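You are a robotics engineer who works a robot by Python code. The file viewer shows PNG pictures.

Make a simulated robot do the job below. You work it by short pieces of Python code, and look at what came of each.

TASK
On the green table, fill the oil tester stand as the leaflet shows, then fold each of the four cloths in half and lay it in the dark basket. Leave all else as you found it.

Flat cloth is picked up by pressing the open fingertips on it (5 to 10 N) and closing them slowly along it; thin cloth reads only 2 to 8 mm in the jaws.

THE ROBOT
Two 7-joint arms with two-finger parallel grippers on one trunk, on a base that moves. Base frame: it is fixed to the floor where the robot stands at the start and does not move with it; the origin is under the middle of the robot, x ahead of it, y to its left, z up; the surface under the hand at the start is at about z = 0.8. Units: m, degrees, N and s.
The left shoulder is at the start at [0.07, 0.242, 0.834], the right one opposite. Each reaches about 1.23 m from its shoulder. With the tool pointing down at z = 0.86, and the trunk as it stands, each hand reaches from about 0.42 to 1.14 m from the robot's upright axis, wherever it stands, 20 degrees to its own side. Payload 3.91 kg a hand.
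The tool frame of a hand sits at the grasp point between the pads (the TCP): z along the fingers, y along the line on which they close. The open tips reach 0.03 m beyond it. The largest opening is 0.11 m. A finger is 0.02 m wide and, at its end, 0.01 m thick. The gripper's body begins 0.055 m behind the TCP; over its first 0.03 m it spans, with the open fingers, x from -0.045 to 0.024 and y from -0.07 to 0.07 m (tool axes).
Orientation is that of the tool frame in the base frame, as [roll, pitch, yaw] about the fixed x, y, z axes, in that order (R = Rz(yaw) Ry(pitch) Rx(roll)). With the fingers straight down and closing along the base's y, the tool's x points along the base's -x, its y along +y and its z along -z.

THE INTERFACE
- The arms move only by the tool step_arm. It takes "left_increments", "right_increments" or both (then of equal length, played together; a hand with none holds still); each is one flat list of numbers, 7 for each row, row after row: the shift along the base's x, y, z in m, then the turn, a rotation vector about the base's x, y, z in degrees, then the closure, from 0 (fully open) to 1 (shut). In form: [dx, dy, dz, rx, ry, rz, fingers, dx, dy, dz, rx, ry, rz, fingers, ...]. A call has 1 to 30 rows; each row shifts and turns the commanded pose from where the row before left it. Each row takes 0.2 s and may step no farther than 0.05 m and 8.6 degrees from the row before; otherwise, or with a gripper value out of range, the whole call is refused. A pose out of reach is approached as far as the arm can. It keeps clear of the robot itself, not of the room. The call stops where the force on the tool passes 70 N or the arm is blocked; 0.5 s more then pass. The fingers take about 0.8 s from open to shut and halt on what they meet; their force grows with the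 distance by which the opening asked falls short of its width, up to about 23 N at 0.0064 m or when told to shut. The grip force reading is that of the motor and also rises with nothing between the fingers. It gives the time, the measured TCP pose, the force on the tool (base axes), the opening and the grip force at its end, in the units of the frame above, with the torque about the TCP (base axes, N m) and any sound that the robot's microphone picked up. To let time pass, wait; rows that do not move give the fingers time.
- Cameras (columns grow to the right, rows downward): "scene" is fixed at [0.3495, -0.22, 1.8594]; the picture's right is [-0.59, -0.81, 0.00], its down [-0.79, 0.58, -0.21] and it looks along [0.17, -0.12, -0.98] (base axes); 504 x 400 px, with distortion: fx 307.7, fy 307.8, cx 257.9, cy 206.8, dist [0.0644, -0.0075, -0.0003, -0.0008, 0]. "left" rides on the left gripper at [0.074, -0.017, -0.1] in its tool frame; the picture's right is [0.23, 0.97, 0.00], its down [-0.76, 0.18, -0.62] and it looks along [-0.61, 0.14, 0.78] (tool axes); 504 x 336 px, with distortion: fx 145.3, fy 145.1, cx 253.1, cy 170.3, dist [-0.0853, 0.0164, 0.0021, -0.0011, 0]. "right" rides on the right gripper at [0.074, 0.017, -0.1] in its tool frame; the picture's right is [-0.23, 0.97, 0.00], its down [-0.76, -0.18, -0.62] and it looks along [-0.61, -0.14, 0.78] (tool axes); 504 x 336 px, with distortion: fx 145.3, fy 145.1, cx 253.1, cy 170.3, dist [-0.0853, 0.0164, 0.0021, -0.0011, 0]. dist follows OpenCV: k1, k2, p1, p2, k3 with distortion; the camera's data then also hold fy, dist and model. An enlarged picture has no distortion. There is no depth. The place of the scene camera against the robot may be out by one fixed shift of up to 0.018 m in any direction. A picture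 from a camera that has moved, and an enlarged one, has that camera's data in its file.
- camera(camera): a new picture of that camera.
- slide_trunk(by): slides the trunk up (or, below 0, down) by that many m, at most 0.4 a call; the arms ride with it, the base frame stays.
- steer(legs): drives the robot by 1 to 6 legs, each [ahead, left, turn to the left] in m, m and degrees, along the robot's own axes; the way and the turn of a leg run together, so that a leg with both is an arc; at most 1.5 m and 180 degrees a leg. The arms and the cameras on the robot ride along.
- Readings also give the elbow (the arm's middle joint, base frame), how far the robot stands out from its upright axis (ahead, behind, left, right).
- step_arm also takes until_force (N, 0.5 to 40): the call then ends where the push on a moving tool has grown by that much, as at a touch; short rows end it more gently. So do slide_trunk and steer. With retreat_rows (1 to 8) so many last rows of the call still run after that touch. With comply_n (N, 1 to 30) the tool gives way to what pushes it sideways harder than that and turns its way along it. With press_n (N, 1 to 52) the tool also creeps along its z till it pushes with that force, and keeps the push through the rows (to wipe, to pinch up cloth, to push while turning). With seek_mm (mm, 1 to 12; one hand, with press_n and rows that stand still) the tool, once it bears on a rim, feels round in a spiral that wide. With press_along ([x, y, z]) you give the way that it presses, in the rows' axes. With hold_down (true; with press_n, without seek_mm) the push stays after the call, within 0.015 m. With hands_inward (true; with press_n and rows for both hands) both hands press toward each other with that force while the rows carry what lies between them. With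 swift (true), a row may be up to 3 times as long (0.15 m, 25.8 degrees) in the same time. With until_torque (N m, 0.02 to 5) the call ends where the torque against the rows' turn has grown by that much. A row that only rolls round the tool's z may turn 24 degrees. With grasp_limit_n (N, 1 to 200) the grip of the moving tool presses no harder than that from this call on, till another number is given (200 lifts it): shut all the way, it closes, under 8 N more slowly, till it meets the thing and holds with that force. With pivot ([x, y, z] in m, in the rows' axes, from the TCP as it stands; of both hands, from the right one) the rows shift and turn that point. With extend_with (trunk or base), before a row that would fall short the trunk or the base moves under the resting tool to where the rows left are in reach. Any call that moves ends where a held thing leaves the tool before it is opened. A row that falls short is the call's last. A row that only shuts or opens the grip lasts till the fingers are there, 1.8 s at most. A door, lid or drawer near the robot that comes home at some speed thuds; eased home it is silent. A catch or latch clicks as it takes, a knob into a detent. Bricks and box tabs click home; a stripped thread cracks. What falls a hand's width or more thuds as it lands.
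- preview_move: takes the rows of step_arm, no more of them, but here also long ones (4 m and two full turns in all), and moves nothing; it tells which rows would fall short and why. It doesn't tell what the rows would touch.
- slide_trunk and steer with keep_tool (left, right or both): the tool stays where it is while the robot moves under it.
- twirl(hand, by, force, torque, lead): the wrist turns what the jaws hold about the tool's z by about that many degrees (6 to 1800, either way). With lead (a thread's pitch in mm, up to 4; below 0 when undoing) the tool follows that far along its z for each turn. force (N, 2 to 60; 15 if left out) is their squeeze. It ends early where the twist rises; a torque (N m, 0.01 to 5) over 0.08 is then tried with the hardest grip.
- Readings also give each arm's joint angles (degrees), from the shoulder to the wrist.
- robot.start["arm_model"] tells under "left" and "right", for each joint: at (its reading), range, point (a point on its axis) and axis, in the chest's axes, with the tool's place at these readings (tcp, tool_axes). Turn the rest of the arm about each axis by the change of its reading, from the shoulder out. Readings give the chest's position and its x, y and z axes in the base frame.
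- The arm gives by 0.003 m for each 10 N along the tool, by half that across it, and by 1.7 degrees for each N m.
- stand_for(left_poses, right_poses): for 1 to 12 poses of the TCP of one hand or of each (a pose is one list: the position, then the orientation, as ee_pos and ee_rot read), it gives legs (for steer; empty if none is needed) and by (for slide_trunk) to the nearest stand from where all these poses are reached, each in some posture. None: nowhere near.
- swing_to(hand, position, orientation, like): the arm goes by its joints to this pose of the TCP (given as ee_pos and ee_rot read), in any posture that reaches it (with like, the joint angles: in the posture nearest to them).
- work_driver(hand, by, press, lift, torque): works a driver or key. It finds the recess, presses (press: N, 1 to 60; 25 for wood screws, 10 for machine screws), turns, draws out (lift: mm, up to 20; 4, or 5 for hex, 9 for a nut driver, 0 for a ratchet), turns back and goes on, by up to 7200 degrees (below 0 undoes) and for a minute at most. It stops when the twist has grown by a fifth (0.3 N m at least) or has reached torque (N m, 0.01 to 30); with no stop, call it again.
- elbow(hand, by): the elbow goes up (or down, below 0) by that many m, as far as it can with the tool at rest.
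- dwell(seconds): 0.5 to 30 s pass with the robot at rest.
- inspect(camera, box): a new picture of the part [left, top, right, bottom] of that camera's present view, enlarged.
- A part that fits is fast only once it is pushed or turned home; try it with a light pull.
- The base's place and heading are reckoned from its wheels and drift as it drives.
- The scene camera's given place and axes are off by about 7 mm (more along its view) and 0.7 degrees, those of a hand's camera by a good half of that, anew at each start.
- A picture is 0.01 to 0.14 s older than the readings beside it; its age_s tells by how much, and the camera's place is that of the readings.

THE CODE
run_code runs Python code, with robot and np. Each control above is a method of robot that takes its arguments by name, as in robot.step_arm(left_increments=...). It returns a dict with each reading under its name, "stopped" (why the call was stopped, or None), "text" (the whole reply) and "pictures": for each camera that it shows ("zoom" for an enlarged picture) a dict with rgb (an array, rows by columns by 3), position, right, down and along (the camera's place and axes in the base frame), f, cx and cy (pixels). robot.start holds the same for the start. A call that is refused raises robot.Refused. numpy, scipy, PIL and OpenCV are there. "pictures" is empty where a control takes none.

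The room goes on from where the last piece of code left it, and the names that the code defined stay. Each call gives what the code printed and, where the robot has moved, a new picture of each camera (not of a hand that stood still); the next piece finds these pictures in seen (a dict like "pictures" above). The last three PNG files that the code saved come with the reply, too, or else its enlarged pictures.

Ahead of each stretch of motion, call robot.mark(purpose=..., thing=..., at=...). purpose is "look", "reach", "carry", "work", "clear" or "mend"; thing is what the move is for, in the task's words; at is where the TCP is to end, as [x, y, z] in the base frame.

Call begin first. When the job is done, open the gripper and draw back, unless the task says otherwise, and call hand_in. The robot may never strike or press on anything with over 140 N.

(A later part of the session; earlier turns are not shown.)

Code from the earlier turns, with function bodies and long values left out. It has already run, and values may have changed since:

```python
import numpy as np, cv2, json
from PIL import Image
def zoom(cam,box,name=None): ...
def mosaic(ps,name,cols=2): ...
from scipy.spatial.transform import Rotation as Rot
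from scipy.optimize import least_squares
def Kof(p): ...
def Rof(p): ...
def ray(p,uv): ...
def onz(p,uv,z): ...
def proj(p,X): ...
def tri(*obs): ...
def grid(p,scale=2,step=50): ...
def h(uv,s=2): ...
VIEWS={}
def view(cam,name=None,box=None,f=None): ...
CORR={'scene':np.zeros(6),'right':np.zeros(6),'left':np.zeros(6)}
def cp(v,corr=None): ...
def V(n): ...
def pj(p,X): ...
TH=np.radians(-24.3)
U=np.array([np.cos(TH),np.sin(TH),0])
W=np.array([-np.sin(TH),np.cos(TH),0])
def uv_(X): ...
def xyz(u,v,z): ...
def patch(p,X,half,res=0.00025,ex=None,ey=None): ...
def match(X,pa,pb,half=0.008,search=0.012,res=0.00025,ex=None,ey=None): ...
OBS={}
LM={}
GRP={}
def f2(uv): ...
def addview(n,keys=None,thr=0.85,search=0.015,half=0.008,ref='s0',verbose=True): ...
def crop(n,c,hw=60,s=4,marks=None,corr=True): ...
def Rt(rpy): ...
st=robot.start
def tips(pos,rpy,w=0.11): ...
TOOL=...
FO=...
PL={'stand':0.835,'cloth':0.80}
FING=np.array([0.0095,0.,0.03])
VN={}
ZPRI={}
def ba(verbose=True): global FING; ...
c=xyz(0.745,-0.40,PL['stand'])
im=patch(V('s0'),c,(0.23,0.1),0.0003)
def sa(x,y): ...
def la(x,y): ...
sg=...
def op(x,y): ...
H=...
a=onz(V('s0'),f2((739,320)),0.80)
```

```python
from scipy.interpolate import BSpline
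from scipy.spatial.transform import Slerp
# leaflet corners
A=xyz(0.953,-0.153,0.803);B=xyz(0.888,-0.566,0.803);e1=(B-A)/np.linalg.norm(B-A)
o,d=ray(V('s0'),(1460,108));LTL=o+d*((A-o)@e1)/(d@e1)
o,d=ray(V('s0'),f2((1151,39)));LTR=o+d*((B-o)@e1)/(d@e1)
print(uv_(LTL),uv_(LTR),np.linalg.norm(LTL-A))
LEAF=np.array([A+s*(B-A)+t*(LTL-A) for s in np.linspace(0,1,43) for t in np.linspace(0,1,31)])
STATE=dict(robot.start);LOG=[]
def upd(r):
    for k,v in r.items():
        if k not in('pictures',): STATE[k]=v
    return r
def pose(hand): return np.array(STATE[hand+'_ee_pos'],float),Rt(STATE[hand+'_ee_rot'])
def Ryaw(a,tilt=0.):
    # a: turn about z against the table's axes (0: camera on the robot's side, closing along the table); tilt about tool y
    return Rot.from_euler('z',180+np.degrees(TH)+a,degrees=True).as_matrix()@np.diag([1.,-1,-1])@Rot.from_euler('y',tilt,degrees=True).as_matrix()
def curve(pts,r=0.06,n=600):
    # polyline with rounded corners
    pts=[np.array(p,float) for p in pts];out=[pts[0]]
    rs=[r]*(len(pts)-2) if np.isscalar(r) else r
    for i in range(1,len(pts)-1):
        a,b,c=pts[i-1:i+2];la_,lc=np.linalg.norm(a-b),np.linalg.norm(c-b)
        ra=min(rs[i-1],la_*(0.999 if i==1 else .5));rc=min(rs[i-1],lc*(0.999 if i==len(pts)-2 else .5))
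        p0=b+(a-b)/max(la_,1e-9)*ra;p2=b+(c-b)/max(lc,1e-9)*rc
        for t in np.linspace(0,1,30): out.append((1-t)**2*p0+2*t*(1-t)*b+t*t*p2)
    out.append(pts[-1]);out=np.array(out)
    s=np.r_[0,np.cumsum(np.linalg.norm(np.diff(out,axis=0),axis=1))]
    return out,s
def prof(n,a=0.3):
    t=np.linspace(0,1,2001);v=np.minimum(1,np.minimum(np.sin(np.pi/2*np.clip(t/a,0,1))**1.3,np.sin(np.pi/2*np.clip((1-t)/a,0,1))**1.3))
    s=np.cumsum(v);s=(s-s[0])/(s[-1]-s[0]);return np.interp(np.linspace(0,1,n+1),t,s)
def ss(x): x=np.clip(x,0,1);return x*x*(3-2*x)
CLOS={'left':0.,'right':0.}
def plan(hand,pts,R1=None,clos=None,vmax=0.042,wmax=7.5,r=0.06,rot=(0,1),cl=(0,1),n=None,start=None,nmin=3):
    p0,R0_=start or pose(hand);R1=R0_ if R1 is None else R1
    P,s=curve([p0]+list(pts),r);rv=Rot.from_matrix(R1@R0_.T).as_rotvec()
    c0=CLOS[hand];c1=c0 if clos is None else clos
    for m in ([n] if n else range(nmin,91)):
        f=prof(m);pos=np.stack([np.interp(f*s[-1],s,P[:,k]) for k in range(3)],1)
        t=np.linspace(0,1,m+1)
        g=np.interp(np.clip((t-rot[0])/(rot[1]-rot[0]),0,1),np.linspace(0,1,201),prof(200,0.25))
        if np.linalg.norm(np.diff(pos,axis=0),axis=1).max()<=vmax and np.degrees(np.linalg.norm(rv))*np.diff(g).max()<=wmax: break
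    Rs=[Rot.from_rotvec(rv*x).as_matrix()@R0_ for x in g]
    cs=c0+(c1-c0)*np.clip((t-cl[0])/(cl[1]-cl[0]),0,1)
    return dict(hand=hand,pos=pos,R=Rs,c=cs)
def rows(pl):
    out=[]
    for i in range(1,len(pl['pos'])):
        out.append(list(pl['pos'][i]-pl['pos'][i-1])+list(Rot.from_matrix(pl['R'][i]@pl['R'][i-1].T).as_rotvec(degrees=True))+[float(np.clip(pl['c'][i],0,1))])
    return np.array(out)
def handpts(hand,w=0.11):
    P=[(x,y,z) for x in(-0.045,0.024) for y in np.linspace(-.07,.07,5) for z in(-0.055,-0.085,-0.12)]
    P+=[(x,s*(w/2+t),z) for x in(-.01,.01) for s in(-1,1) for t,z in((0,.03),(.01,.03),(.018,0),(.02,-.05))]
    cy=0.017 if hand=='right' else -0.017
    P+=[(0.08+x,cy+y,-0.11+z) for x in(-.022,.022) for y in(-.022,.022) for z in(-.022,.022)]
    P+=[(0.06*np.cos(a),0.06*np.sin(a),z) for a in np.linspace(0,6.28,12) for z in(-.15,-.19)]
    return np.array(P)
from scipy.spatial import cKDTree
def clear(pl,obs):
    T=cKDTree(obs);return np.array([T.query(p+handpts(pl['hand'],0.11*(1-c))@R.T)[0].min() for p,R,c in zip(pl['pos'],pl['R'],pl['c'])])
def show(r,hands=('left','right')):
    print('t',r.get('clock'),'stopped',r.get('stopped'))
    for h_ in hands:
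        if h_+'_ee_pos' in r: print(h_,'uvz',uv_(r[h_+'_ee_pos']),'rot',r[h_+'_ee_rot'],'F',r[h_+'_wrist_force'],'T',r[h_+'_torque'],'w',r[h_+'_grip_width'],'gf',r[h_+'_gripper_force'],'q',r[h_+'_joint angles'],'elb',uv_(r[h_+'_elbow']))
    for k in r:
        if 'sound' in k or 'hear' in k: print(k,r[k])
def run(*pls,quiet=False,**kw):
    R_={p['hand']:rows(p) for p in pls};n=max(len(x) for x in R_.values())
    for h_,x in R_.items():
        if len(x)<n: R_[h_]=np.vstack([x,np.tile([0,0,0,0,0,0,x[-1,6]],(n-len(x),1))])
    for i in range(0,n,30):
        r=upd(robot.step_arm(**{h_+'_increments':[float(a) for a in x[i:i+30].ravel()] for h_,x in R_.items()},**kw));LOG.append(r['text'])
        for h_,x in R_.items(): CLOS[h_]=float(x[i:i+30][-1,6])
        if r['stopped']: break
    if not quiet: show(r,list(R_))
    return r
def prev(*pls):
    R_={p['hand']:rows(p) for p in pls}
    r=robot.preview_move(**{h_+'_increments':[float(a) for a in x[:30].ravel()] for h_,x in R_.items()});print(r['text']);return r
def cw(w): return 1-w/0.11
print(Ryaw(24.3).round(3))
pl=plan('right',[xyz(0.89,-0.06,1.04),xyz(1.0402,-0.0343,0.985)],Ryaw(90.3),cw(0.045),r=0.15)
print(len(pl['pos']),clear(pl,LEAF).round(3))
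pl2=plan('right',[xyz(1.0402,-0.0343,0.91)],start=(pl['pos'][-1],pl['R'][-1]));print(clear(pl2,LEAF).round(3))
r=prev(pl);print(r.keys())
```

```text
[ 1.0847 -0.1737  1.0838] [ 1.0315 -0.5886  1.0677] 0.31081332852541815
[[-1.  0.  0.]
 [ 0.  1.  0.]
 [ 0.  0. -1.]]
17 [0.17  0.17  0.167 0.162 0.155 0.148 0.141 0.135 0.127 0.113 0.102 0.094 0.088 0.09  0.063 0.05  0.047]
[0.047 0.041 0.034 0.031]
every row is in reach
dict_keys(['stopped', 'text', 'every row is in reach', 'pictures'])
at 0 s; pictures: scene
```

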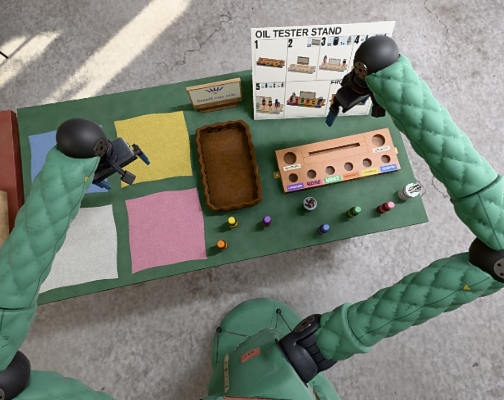

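```python
robot.mark(purpose='reach',thing='sign for the oil tester stand',at=xyz(1.0402,-0.0343,0.91).tolist())
r=run(pl)
print(r['text'])
def snap(hand,name,box=None):
    v=view(hand,name,box);TOOL[name]=pose(hand);return v
def small(n,name,s=0.5,marks=None):
    im=VIEWS[n]['rgb'];im=cv2.resize(im,None,fx=s,fy=s,interpolation=cv2.INTER_AREA)
    if marks is not None:
        for m in pj(V(n),np.atleast_2d(marks)):
            if np.abs(m).max()<1e4: cv2.circle(im,(int(m[0]*s),int(m[1]*s)),2,(255,0,0),-1)
    Image.fromarray(im).save(name)
snap('right','r1');view('scene','s1',box=[150,10,435,250])
SIGN=np.array([xyz(u,v,z) for u in(1.0342,1.0462) for v in(0.0557,-0.1243) for z in(0.9275,0.8075)])
small('r1','a.png',marks=SIGN);small('s1','b.png',0.7)
```

```text
t 3.7 stopped None
right uvz [ 1.04   -0.0344  0.9849] rot [-179.9, -0.2, -114.1] F [-0.4, -0.2, 0.0] T [0.02, -0.04, 0.01] w 0.0451 gf 0.0 q [-48.8, 144.9, 48.0, 58.0, 124.8, -95.1, -53.7] elb [ 0.6113 -0.3066  1.117 ]
clock: 3.7
left_ee_pos: [0.7746, -0.0887, 1.0715]
left_ee_rot: [179.8, 0.0, 180.0]
left_wrist_force: [-0.6, -0.4, -0.2]
left_torque: [0.06, -0.07, 0.0]
left_grip_width: 0.11
left_gripper_force: 0.0
left_joint angles: [130.6, 12.0, -103.6, 72.9, -51.6, 97.9, -121.2]
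left_elbow: [0.483, 0.32, 1.177]
right_ee_pos: [0.9337, -0.4593, 0.9849]
right_ee_rot: [-179.9, -0.2, -114.1]
right_wrist_force: [-0.4, -0.2, 0.0]
right_torque: [0.02, -0.04, 0.01]
right_grip_width: 0.0451
right_gripper_force: 0.0
right_joint angles: [-48.8, 144.9, 48.0, 58.0, 124.8, -95.1, -53.7]
right_elbow: [0.431, -0.531, 1.117]
right joints allow a turn about the tool's z of: [220.0, -120.0]
trunk travel left (down, up): [-0.279, 0.661]
robot x, y, heading: [-0.0025, -0.0002, 0.1]
stands out: [1.0, 0.27, 0.41, 0.63]
chest position: [0.0087, -0.0024, 0.8332]
chest axes: [[0.9999, 0.0001, -0.0104], [-0.0001, 1.0, 0.0028], [0.0104, -0.0028, 0.9999]]
at 4 s; pictures: scene, right, a.png, b.png
```

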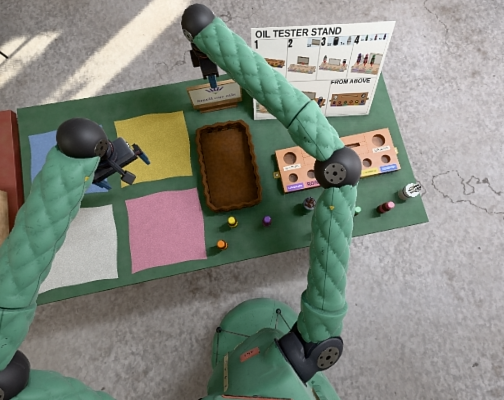

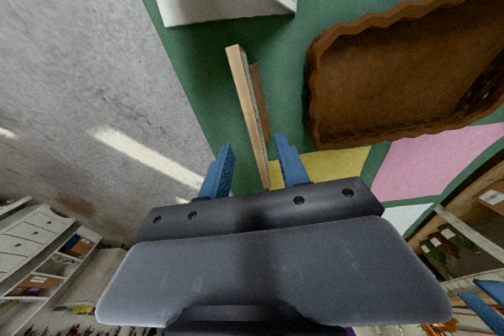

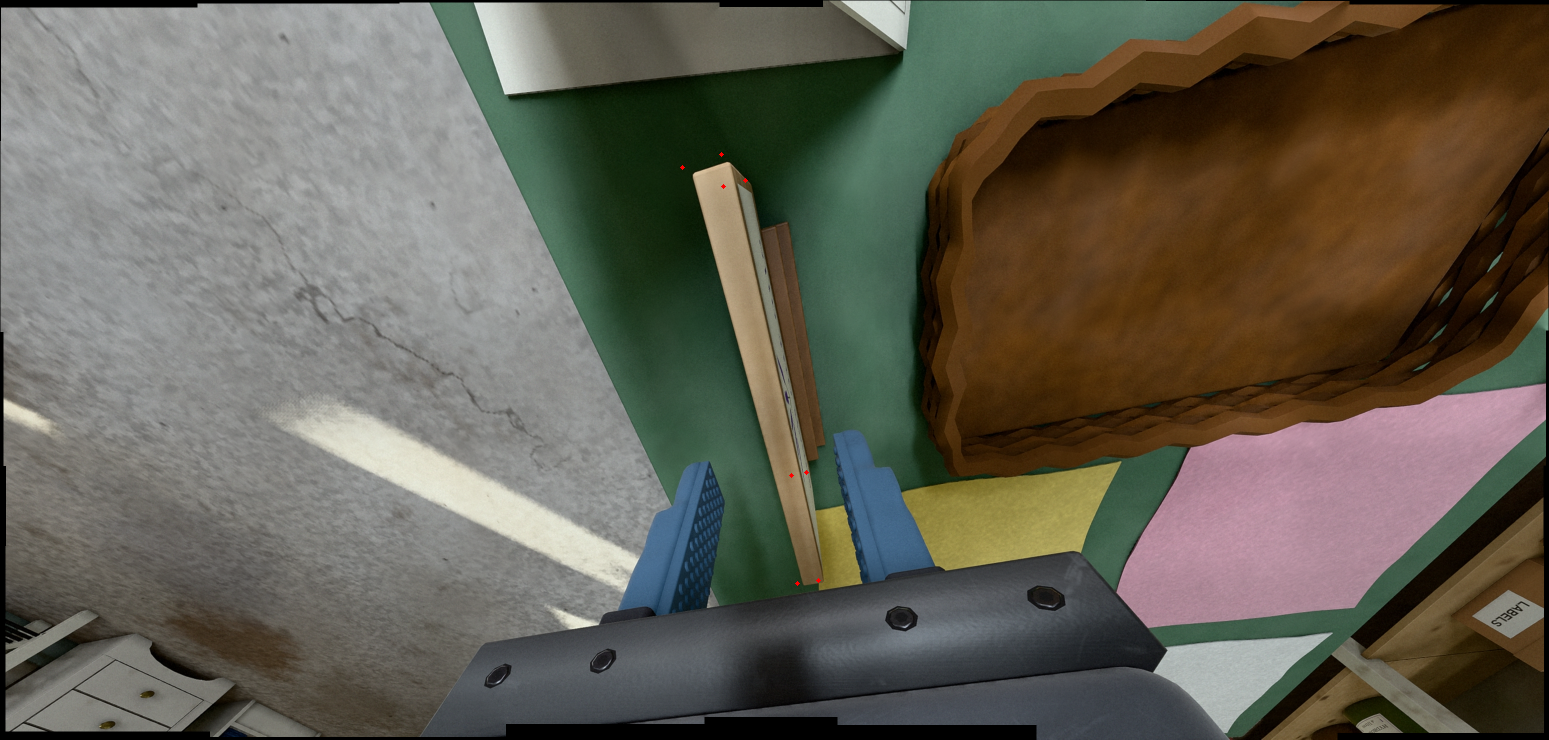

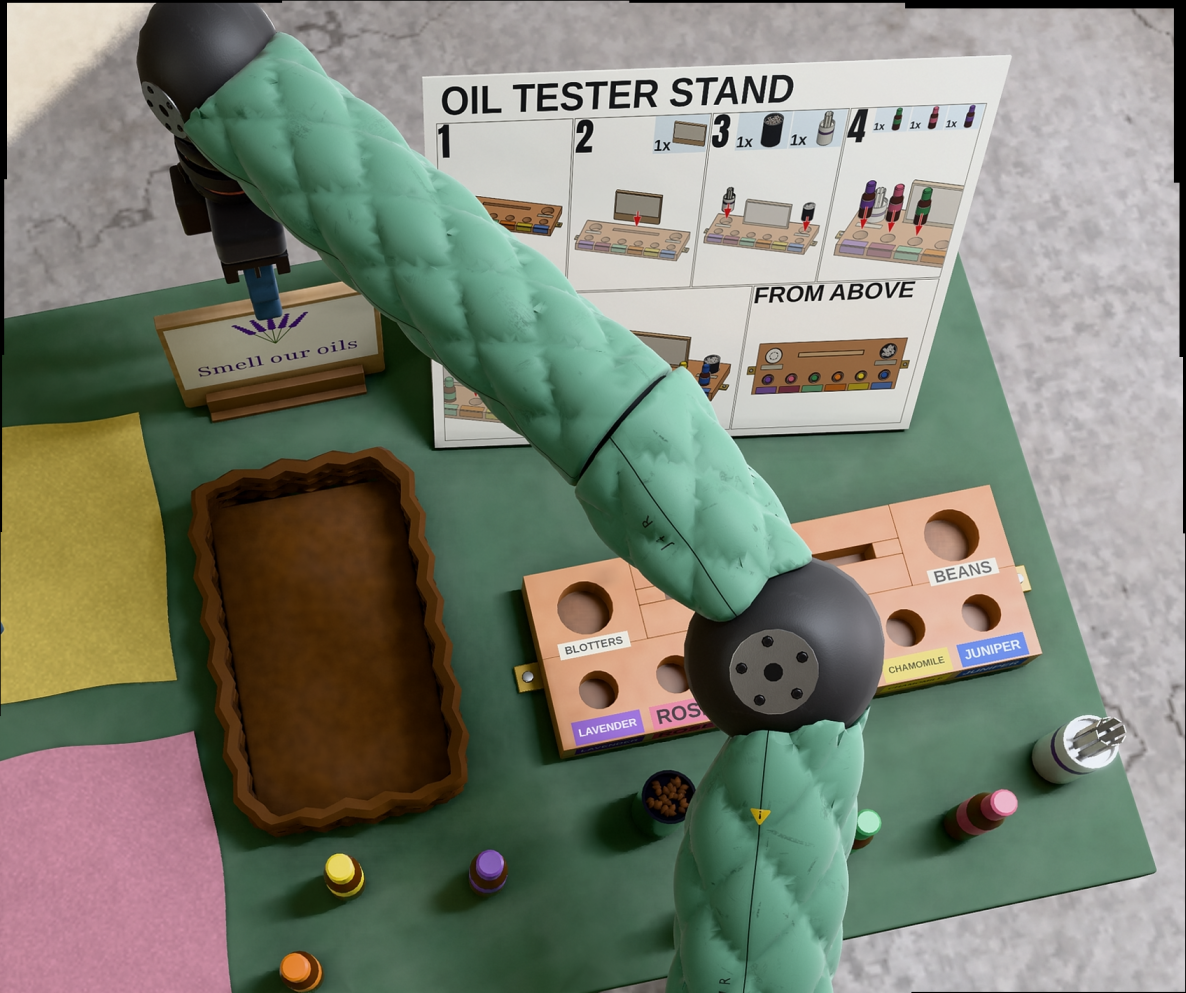

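```python
addview('r1',keys=['yelFR','pinkBR','pinkBL','whBR','yelFL'],search=0.008)
mosaic([crop('r1',(1430,350),(80,60),4,SIGN),crop('r1',(1620,1140),(80,60),4,SIGN),crop('r1',(1560,460),(80,60),4),crop('r1',(1630,900),(80,60),4),crop('r1',(1420,950),(80,60),4),crop('r1',(1690,890),(80,60),4)],'a.png',2)
```

```text
r1 ('yelFR', 0.89, [-3.3, 1.6])
r1 ('pinkBR', 0.87, [-4.3, 6.9])
at 4 s; pictures: a.png
```

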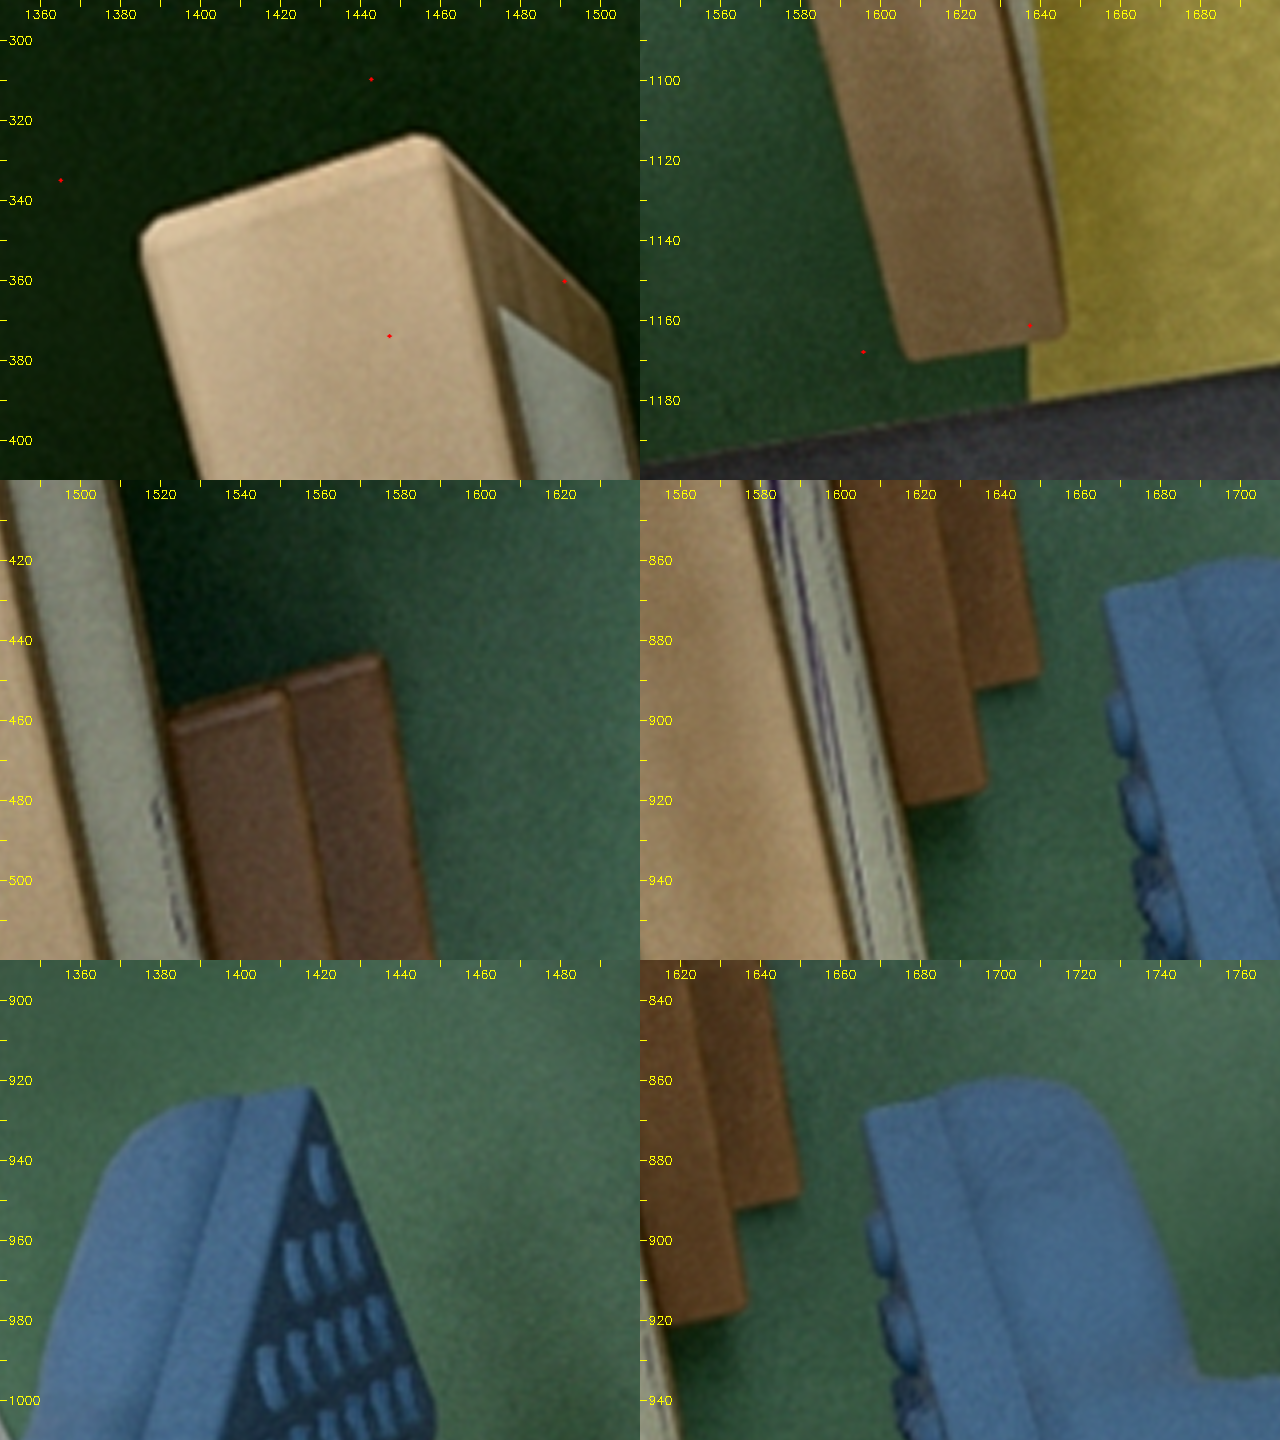

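```python
OBS['pinkBR'].pop('r1',None)
for k,uv in {'pTR':(1475,366),'pBR':(1503,386),'pTL':None,'pBL':None,'flow':None,'sTRf':(1459,323),'sTRb':(1385,346),'sTLf':(1647,1164),'sTLb':(1606.5,1170.5),'hR':(1552,452),'hL':(1637,917.5)}.items():
    OBS[k]={'s0':sg[k][0],'l0':sg[k][1]};LM[k]=tri((V('s0'),sg[k][0]),(V('l0'),sg[k][1]))[0]
    if uv: OBS[k]['r1']=np.array(uv,float)
FO+=[('r1','r1',1,-1,.0451,(1418,921.5)),('r1','r1',1,1,.0451,(1665.5,867))]
ba()
for k in ['pTR','pBR','pTL','pBL','sTRf','sTRb','sTLf','sTLb','hR','hL','yelFR']: print(k,uv_(LM[k]))
mosaic([crop('r1',pj(V('r1'),LM[k]),50,4,LM[k]) for k in ['yelFR','pinkBL','whBR']],'a.png',3)
```

```text
scene [-4.  -8.5  4.4] [-0.5   0.12 -0.27] sd [2.2 2.2 1.3] [0.12 0.11 0.07]
right [ 0.2  1.3 -2.9] [-0.67 -0.1  -0.03] sd [0.3 0.6 1. ] [0.15 0.09 0.08]
left [-2.7  1.5 -7.3] [-0.07  0.26 -0.05] sd [0.4 0.6 1. ] [0.13 0.11 0.08]
finger [0.0097 0.0009 0.0306] planes {'stand': np.float64(0.8297170154228141), 'cloth': np.float64(0.8020317629828184)} [0.0013 0.0013]
r0 [0.21 0.08 0.12] [-0.011 -0.021 -0.016]
l0 [-0.1   0.12  0.2 ] [0.029 0.001 0.009]
r1 [ 0.04 -0.55 -0.1 ] [-0.015 -0.012 -0.004]
s0 38 rms 0.14 worst sTRb [-0.4  0.2]
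r0 21 rms 0.24 worst j2 [-0.3 -0.5]
l0 20 rms 0.32 worst pTR [0.1 1. ]
r1 9 rms 0.32 worst hR [-0.   0.7]
fing 14 rms 1.82 worst r1 [-5.9 -0.5]
pTR [ 1.0321 -0.1188  0.9264]
pBR [ 1.032  -0.1187  0.837 ]
pTL [1.0317 0.0507 0.926 ]
pBL [1.0311 0.0508 0.837 ]
sTRf [ 1.0328 -0.1235  0.9299]
sTRb [ 1.0442 -0.1236  0.9298]
sTLf [1.032  0.0551 0.9296]
sTLb [1.0437 0.0554 0.9294]
hR [ 1.0234 -0.1035  0.8256]
hL [1.0229 0.035  0.8255]
yelFR [0.787  0.1039 0.8021]
at 4 s; pictures: a.png
```

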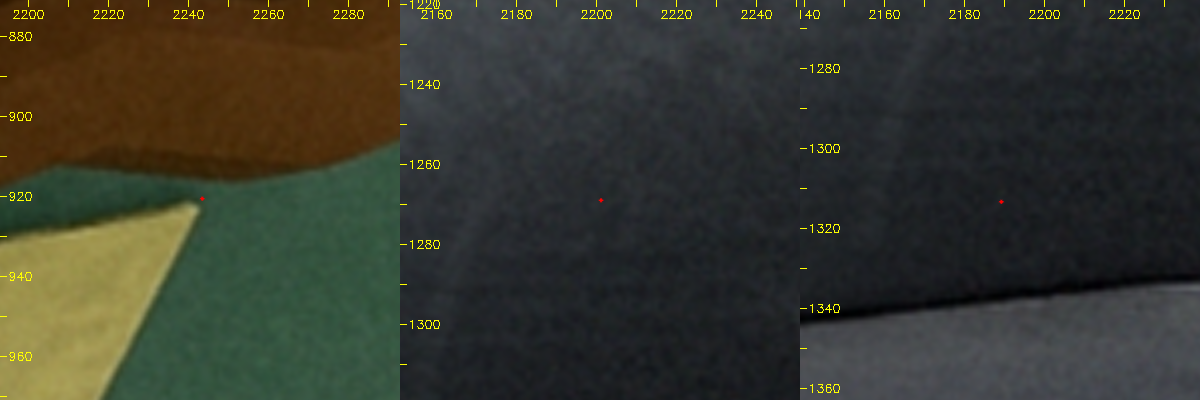

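```python
def grip(hand,c,n=1,quiet=False,**kw):
    r=upd(robot.step_arm(**{hand+'_increments':[0,0,0,0,0,0,c]*n},**kw));CLOS[hand]=c;LOG.append(r['text'])
    if not quiet: show(r,[hand])
    return r
G=xyz(1.0382,-0.0341,0.912)
robot.mark(purpose='reach',thing='sign for the oil tester stand',at=G.tolist())
r=run(plan('right',[G],Ryaw(90.2),cw(0.035),vmax=0.025))
r=grip('right',1.0)
snap('right','r2');small('r2','a.png')
```

```text
t 5.7 stopped None
right uvz [ 1.0366 -0.0332  0.9148] rot [-180.0, 0.4, -114.0] F [0.0, 0.0, -0.1] T [0.0, 0.0, -0.01] w 0.035 gf 0.0 q [-50.7, 142.1, 47.4, 64.4, 123.6, -89.3, -51.0] elb [ 0.619  -0.3284  1.095 ]
t 6.5 stopped None
right uvz [ 1.0375 -0.0332  0.9145] rot [-179.7, 0.4, -114.0] F [2.4, -1.4, -0.1] T [-0.08, -0.27, 0.0] w 0.0117 gf 23.2 q [-50.6, 142.0, 47.3, 64.6, 123.4, -89.0, -51.0] elb [ 0.6181 -0.3288  1.096 ]
at 7 s; pictures: scene, right, a.png
```

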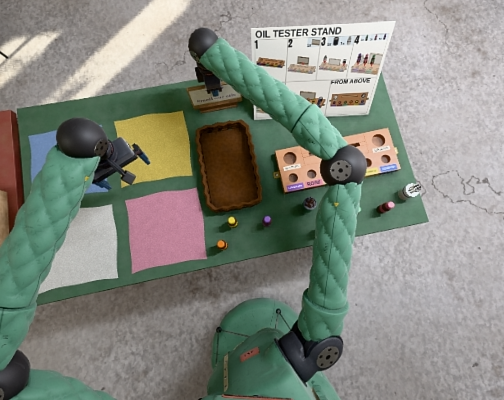

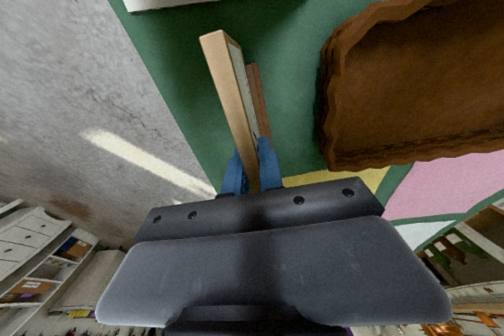

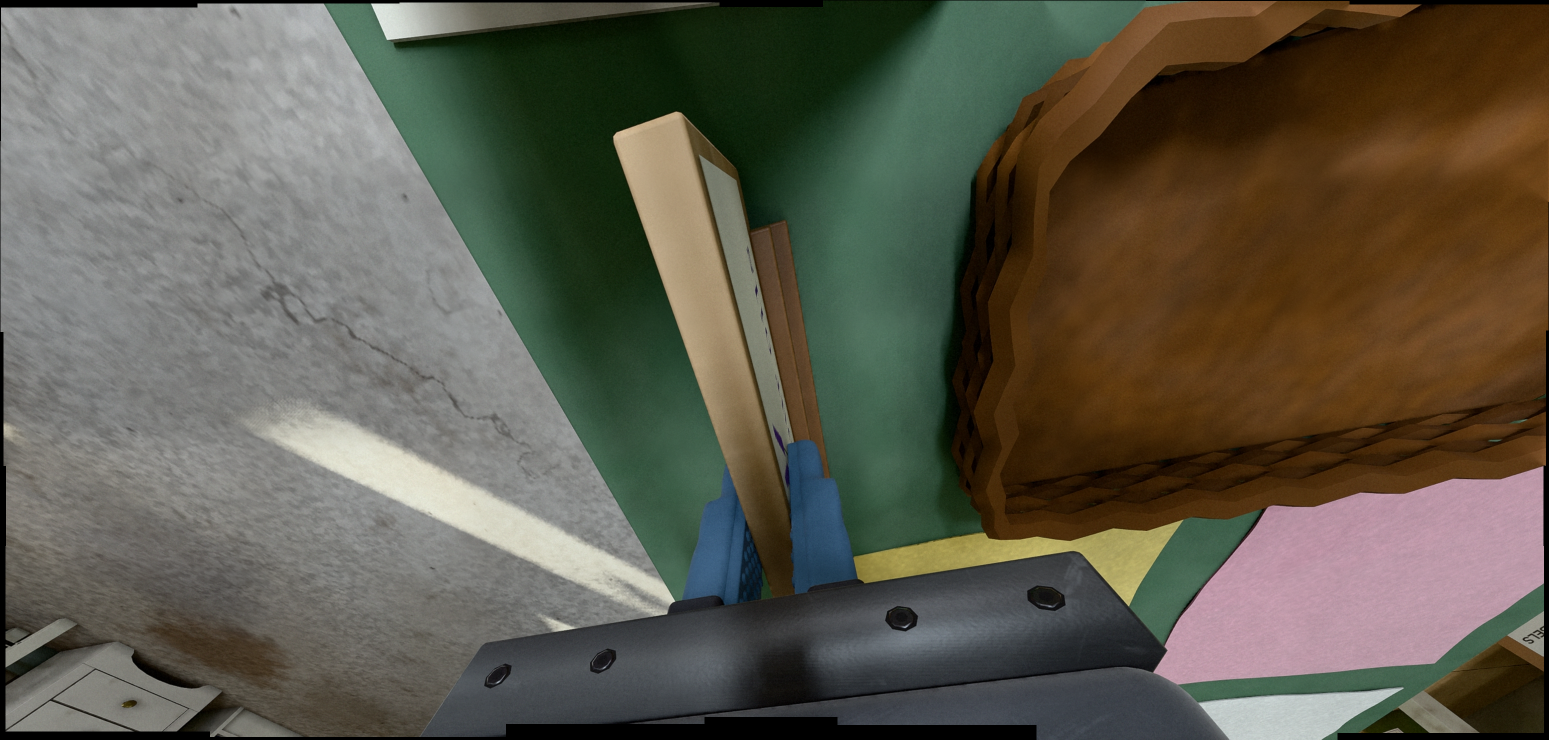

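```python
addview('r2',keys=['yelFR'],search=0.004)
def stand_feats():
    # hole centres from the first scene view, with the present calibration
    return {k:onz(V('s0'),uv,PL['stand']) for k,uv in HPX.items()}
# pixel places of the holes in s0 (from the first ortho picture and the calibration of that time)
C_old={'scene':np.r_[np.array([-1.2,-7.9,4.5])/1000,np.radians([-0.45,-0.03,-0.25])]}
j1=OBS['j1']['s0']
im=patch(V('s0'),xyz(0.745,-0.40,PL['stand']),(0.23,0.1),0.0003)
def fitcircle(p,X,r,z=None,dr=0.003,n=72,ang=None,sign=0):
    # edge of a horizontal circle round X in view p
    X=np.array(X,float)
    for it in range(3):
        a=np.linspace(0,2*np.pi,n,endpoint=False) if ang is None else ang
        rr=np.arange(r-dr,r+dr,0.0001)
        D=np.cos(a)[:,None]*U+np.sin(a)[:,None]*W
        m=pj(p,X+D[:,None,:]*rr[None,:,None]).astype(np.float32)
        s=cv2.remap(p['rgb'],m[...,0],m[...,1],cv2.INTER_CUBIC).astype(float)
        from scipy.ndimage import gaussian_filter1d
        g=gaussian_filter1d(s,3,axis=1,order=1)
        g=np.linalg.norm(g,axis=2) if sign==0 else sign*g.sum(2)
        j=g.argmax(1);E=D[:,:2]*rr[j][:,None]
        f=least_squares(lambda x:np.linalg.norm(E-x[:2],axis=1)-x[2],[0,0,r],loss='cauchy',f_scale=0.0003,x_scale=0.001)
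        X[:2]+=f.x[:2];r=f.x[2];dr=max(0.0015,dr*.7)
    return X,r,np.median(np.abs(f.fun))
HPX={}
for k,c in H.items():
    if k.startswith('slot'): continue
    X,r_,e=fitcircle(V('s0'),xyz(c[0]-0.0015,c[1],PL['stand']),0.0234 if k in('blot','bean') else 0.0165,dr=0.004,sign=1);HPX[k]=pj(V('s0'),X);print(k,uv_(X),r_,e)
Image.fromarray(im).save('c.png')
gp,gR=pose('right')
SIGN=np.array([xyz(1.0382+du,-0.0341+dv,z) for du in(-.006,.006) for dv in np.linspace(-.09,.09,7) for z in(0.9297,0.87,0.8097)])
SIGN_T=(SIGN-gp)@gR
pl=plan('right',[gp+[0,0,0.095],xyz(0.84,-0.07,1.01),xyz(0.772,-0.405,1.0),xyz(0.772,-0.405,0.955)],Ryaw(90.2),r=[0.06,0.12,0.05],vmax=0.04)
T=cKDTree(LEAF)
print(len(pl['pos']),clear(pl,LEAF).round(3));print(np.array([T.query(p+SIGN_T@R.T)[0].min() for p,R in zip(pl['pos'],pl['R'])]).round(3))
print(uv_(pl['pos']));prev(pl)
print('basket rim',uv_(tri((V('r1'),f2((962,477))),(V('l0'),f2((468,399))))[0]))
```

```text
blot [ 0.772  -0.2449  0.8297] 0.02338807333563061 6.076671744308093e-05
bean [ 0.7732 -0.5644  0.8297] 0.023388743187734054 7.832922336262378e-05
lav [ 0.7001 -0.24    0.8297] 0.01649459072280727 5.7679081029996665e-05
rose [ 0.7003 -0.3059  0.8297] 0.01650399518639914 5.3561664594713176e-05
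mint [ 0.7005 -0.3718  0.8297] 0.01651633075148978 5.396637033099061e-05
mari [ 0.7008 -0.4377  0.8297] 0.016478126586461316 6.298669641543152e-05
cham [ 0.701  -0.5037  0.8297] 0.016463161721322287 5.8323496061711555e-05
juni [ 0.7013 -0.5696  0.8297] 0.01650005724117721 5.590812123452103e-05
22 [0.032 0.032 0.034 0.038 0.047 0.069 0.101 0.112 0.125 0.137 0.149 0.159 0.162 0.163 0.165 0.166 0.167 0.167 0.162 0.155 0.15  0.149]
[0.043 0.042 0.041 0.041 0.041 0.033 0.029 0.053 0.083 0.11  0.128 0.138 0.141 0.142 0.144 0.145 0.146 0.146 0.141 0.134 0.13  0.129]
[[ 1.0375 -0.0332  0.9145]
 [ 1.0375 -0.0332  0.9173]
 [ 1.0375 -0.0332  0.928 ]
 [ 1.0375 -0.0332  0.9475]
 [ 1.0341 -0.0338  0.9749]
 [ 1.0141 -0.0376  1.0013]
 [ 0.978  -0.0443  1.0097]
 [ 0.9394 -0.0515  1.0097]
 [ 0.902  -0.063   1.0097]
 [ 0.8693 -0.0843  1.0093]
 [ 0.844  -0.1142  1.0086]
 [ 0.8268 -0.1493  1.0076]
 [ 0.8162 -0.1871  1.0065]
 [ 0.8084 -0.2255  1.0054]
 [ 0.8006 -0.2639  1.0042]
 [ 0.7928 -0.3023  1.0031]
 [ 0.7853 -0.3396  1.002 ]
 [ 0.7785 -0.3729  0.9993]
 [ 0.7739 -0.3959  0.9857]
 [ 0.7723 -0.4037  0.9682]
 [ 0.772  -0.4049  0.9577]
 [ 0.772  -0.405   0.955 ]]
every row is in reach
basket rim [0.9287 0.0607 0.848 ]
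at 7 s; pictures: scene, c.png
```

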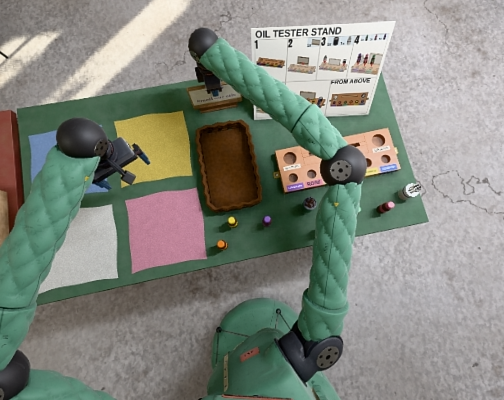

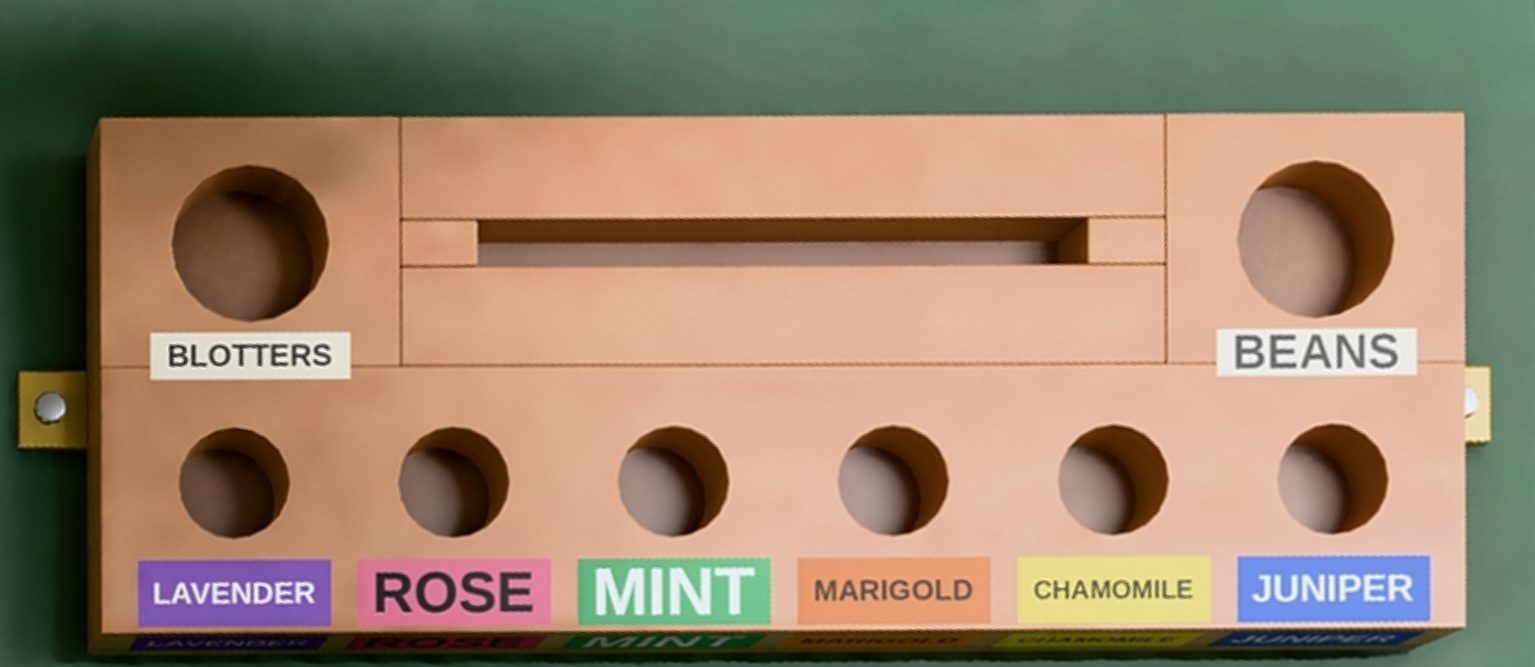

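```python
pl=plan('right',[gp+[0,0,0.085],xyz(0.84,-0.06,1.0),xyz(0.772,-0.405,0.99),xyz(0.772,-0.405,0.955)],None,r=[0.05,0.12,0.05],vmax=0.04)
robot.mark(purpose='carry',thing='sign into the slot of the oil tester stand',at=xyz(0.7726,-0.4047,0.912).tolist())
r=run(pl)
snap('right','r3');view('scene','s3',box=[250,60,435,230]);small('r3','a.png');small('s3','b.png',1.0)
```

```text
t 11.1 stopped None
right uvz [ 0.7709 -0.4051  0.955 ] rot [179.9, 0.1, -114.0] F [0.0, -0.2, -1.1] T [0.03, 0.01, 0.01] w 0.0117 gf 22.9 q [11.4, 99.3, 16.1, 102.5, 105.9, -114.1, -49.7] elb [ 0.3973 -0.6709  0.937 ]
at 11 s; pictures: scene, right, a.png, b.png
```

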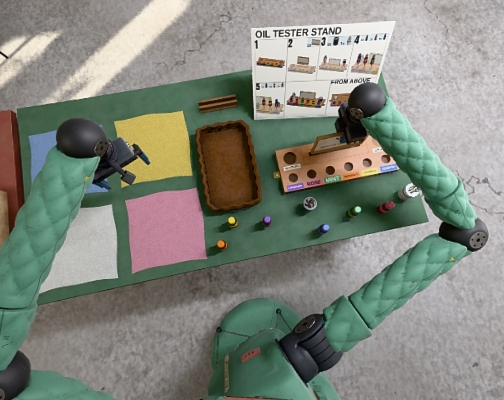

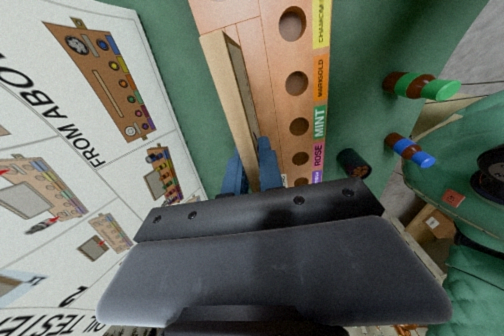

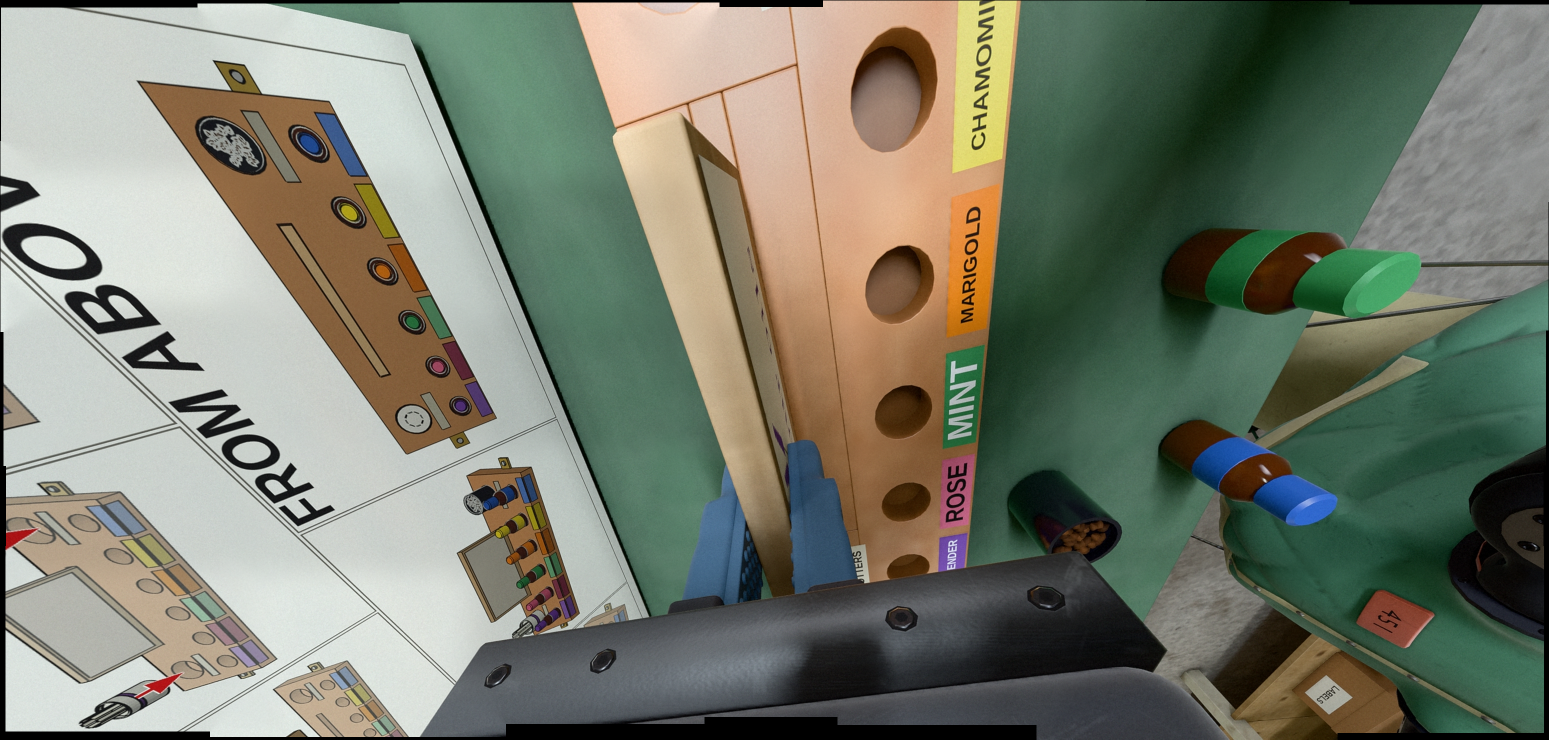

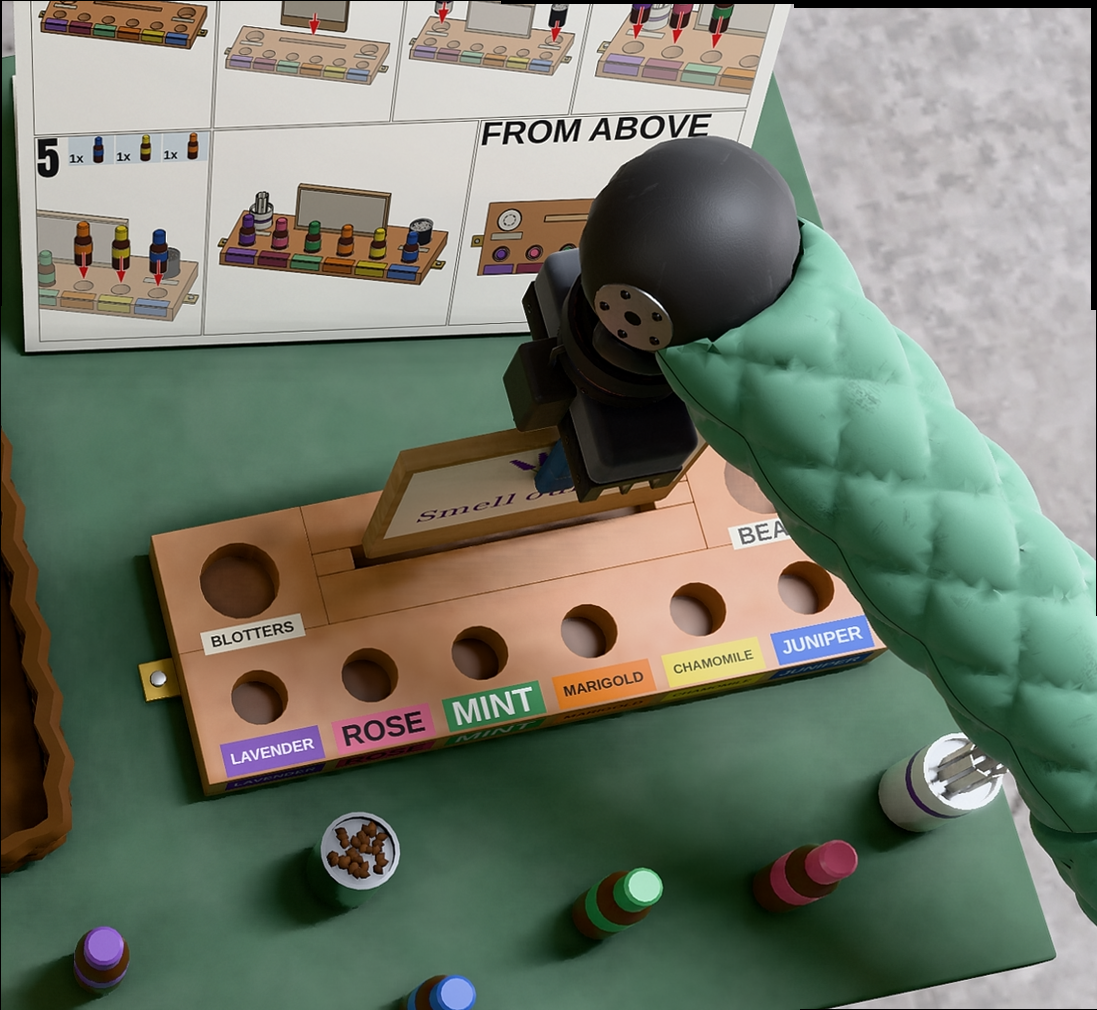

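```python
addview('r3',keys=['blotR','lavR','roseL','roseR','mintL','mintR','marL','marR','chaL','j2','j4'],search=0.005,thr=0.9)
ba()
tp,tR=pose('right')
SG=tp+SIGN_T@tR.T
def signpts(c,R): # c: centre of top edge, R: columns (thickness dir, length dir, up)
    return {k:c+R@np.array(x) for k,x in SM.items()}
SM={'sTLf':(-.006,.09,0),'sTLb':(.006,.09,0),'sTRf':(-.006,-.09,0),'sTRb':(.006,-.09,0),'pTL':(-.0064,.0848,-.0036),'pTR':(-.0064,-.0848,-.0036),'pBL':(-.0064,.0848,-.0928),'pBR':(-.0064,-.0848,-.0928),'BLf':(-.006,.09,-.12),'BRf':(-.006,-.09,-.12)}
c0=tp+tR@(gR.T@(xyz(1.0382,-0.0341,0.9297)-gp));Rs0=tR@gR.T@Rot.from_euler('z',-24.1,degrees=True).as_matrix()
P=np.array(list(signpts(c0,Rs0).values()))
mosaic([crop('s3',(400,505),(70,70),5,P),crop('s3',(670,480),(70,70),5,P),crop('r3',(1370,290),(175,175),2,P)],'a.png',2)
```

```text
r3 ('lavR', 0.98, [-1.6, 0.3])
r3 ('roseL', 0.98, [-1.6, 0.3])
r3 ('roseR', 0.95, [-1.6, 0.4])
r3 ('mintL', 0.99, [-1.4, 0.3])
r3 ('mintR', 0.95, [-1.4, 0.1])
r3 ('marL', 0.92, [-1.4, 0.2])
r3 ('marR', 0.95, [-1.4, 0.1])
r3 ('chaL', 0.96, [-1.4, 0.1])
r3 ('j2', 0.93, [-0.9, 0.2])
scene [-4.2 -8.1  3.9] [-0.49  0.13 -0.23] sd [2.1 2.2 1.2] [0.12 0.11 0.06]
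right [ 0.2  1.4 -3.3] [-0.63 -0.15 -0.01] sd [0.3 0.6 1. ] [0.12 0.09 0.07]
left [-2.6  1.5 -7.5] [-0.06  0.24 -0.02] sd [0.4 0.6 1. ] [0.13 0.11 0.08]
finger [0.0097 0.001  0.0306] planes {'stand': np.float64(0.8302519063839454), 'cloth': np.float64(0.8021251050912552)} [0.0011 0.0012]
r0 [0.06 0.2  0.24] [ 0.006 -0.006 -0.012]
l0 [-0.08  0.15  0.2 ] [0.031 0.001 0.006]
r1 [-0.11 -0.55 -0.15] [-0.011 -0.003  0.002]
r3 [ 0.4  -0.14 -0.07] [-0.008 -0.034 -0.023]
s0 38 rms 0.14 worst sTRb [-0.4  0.2]
r0 21 rms 0.23 worst j1 [ 0.6 -0. ]
r3 9 rms 0.14 worst roseL [-0.1  0.2]
l0 20 rms 0.32 worst pTR [0.1 1.1]
r1 9 rms 0.34 worst hR [-0.   0.8]
fing 14 rms 1.84 worst r1 [-5.8 -0.3]
at 11 s; pictures: a.png
```

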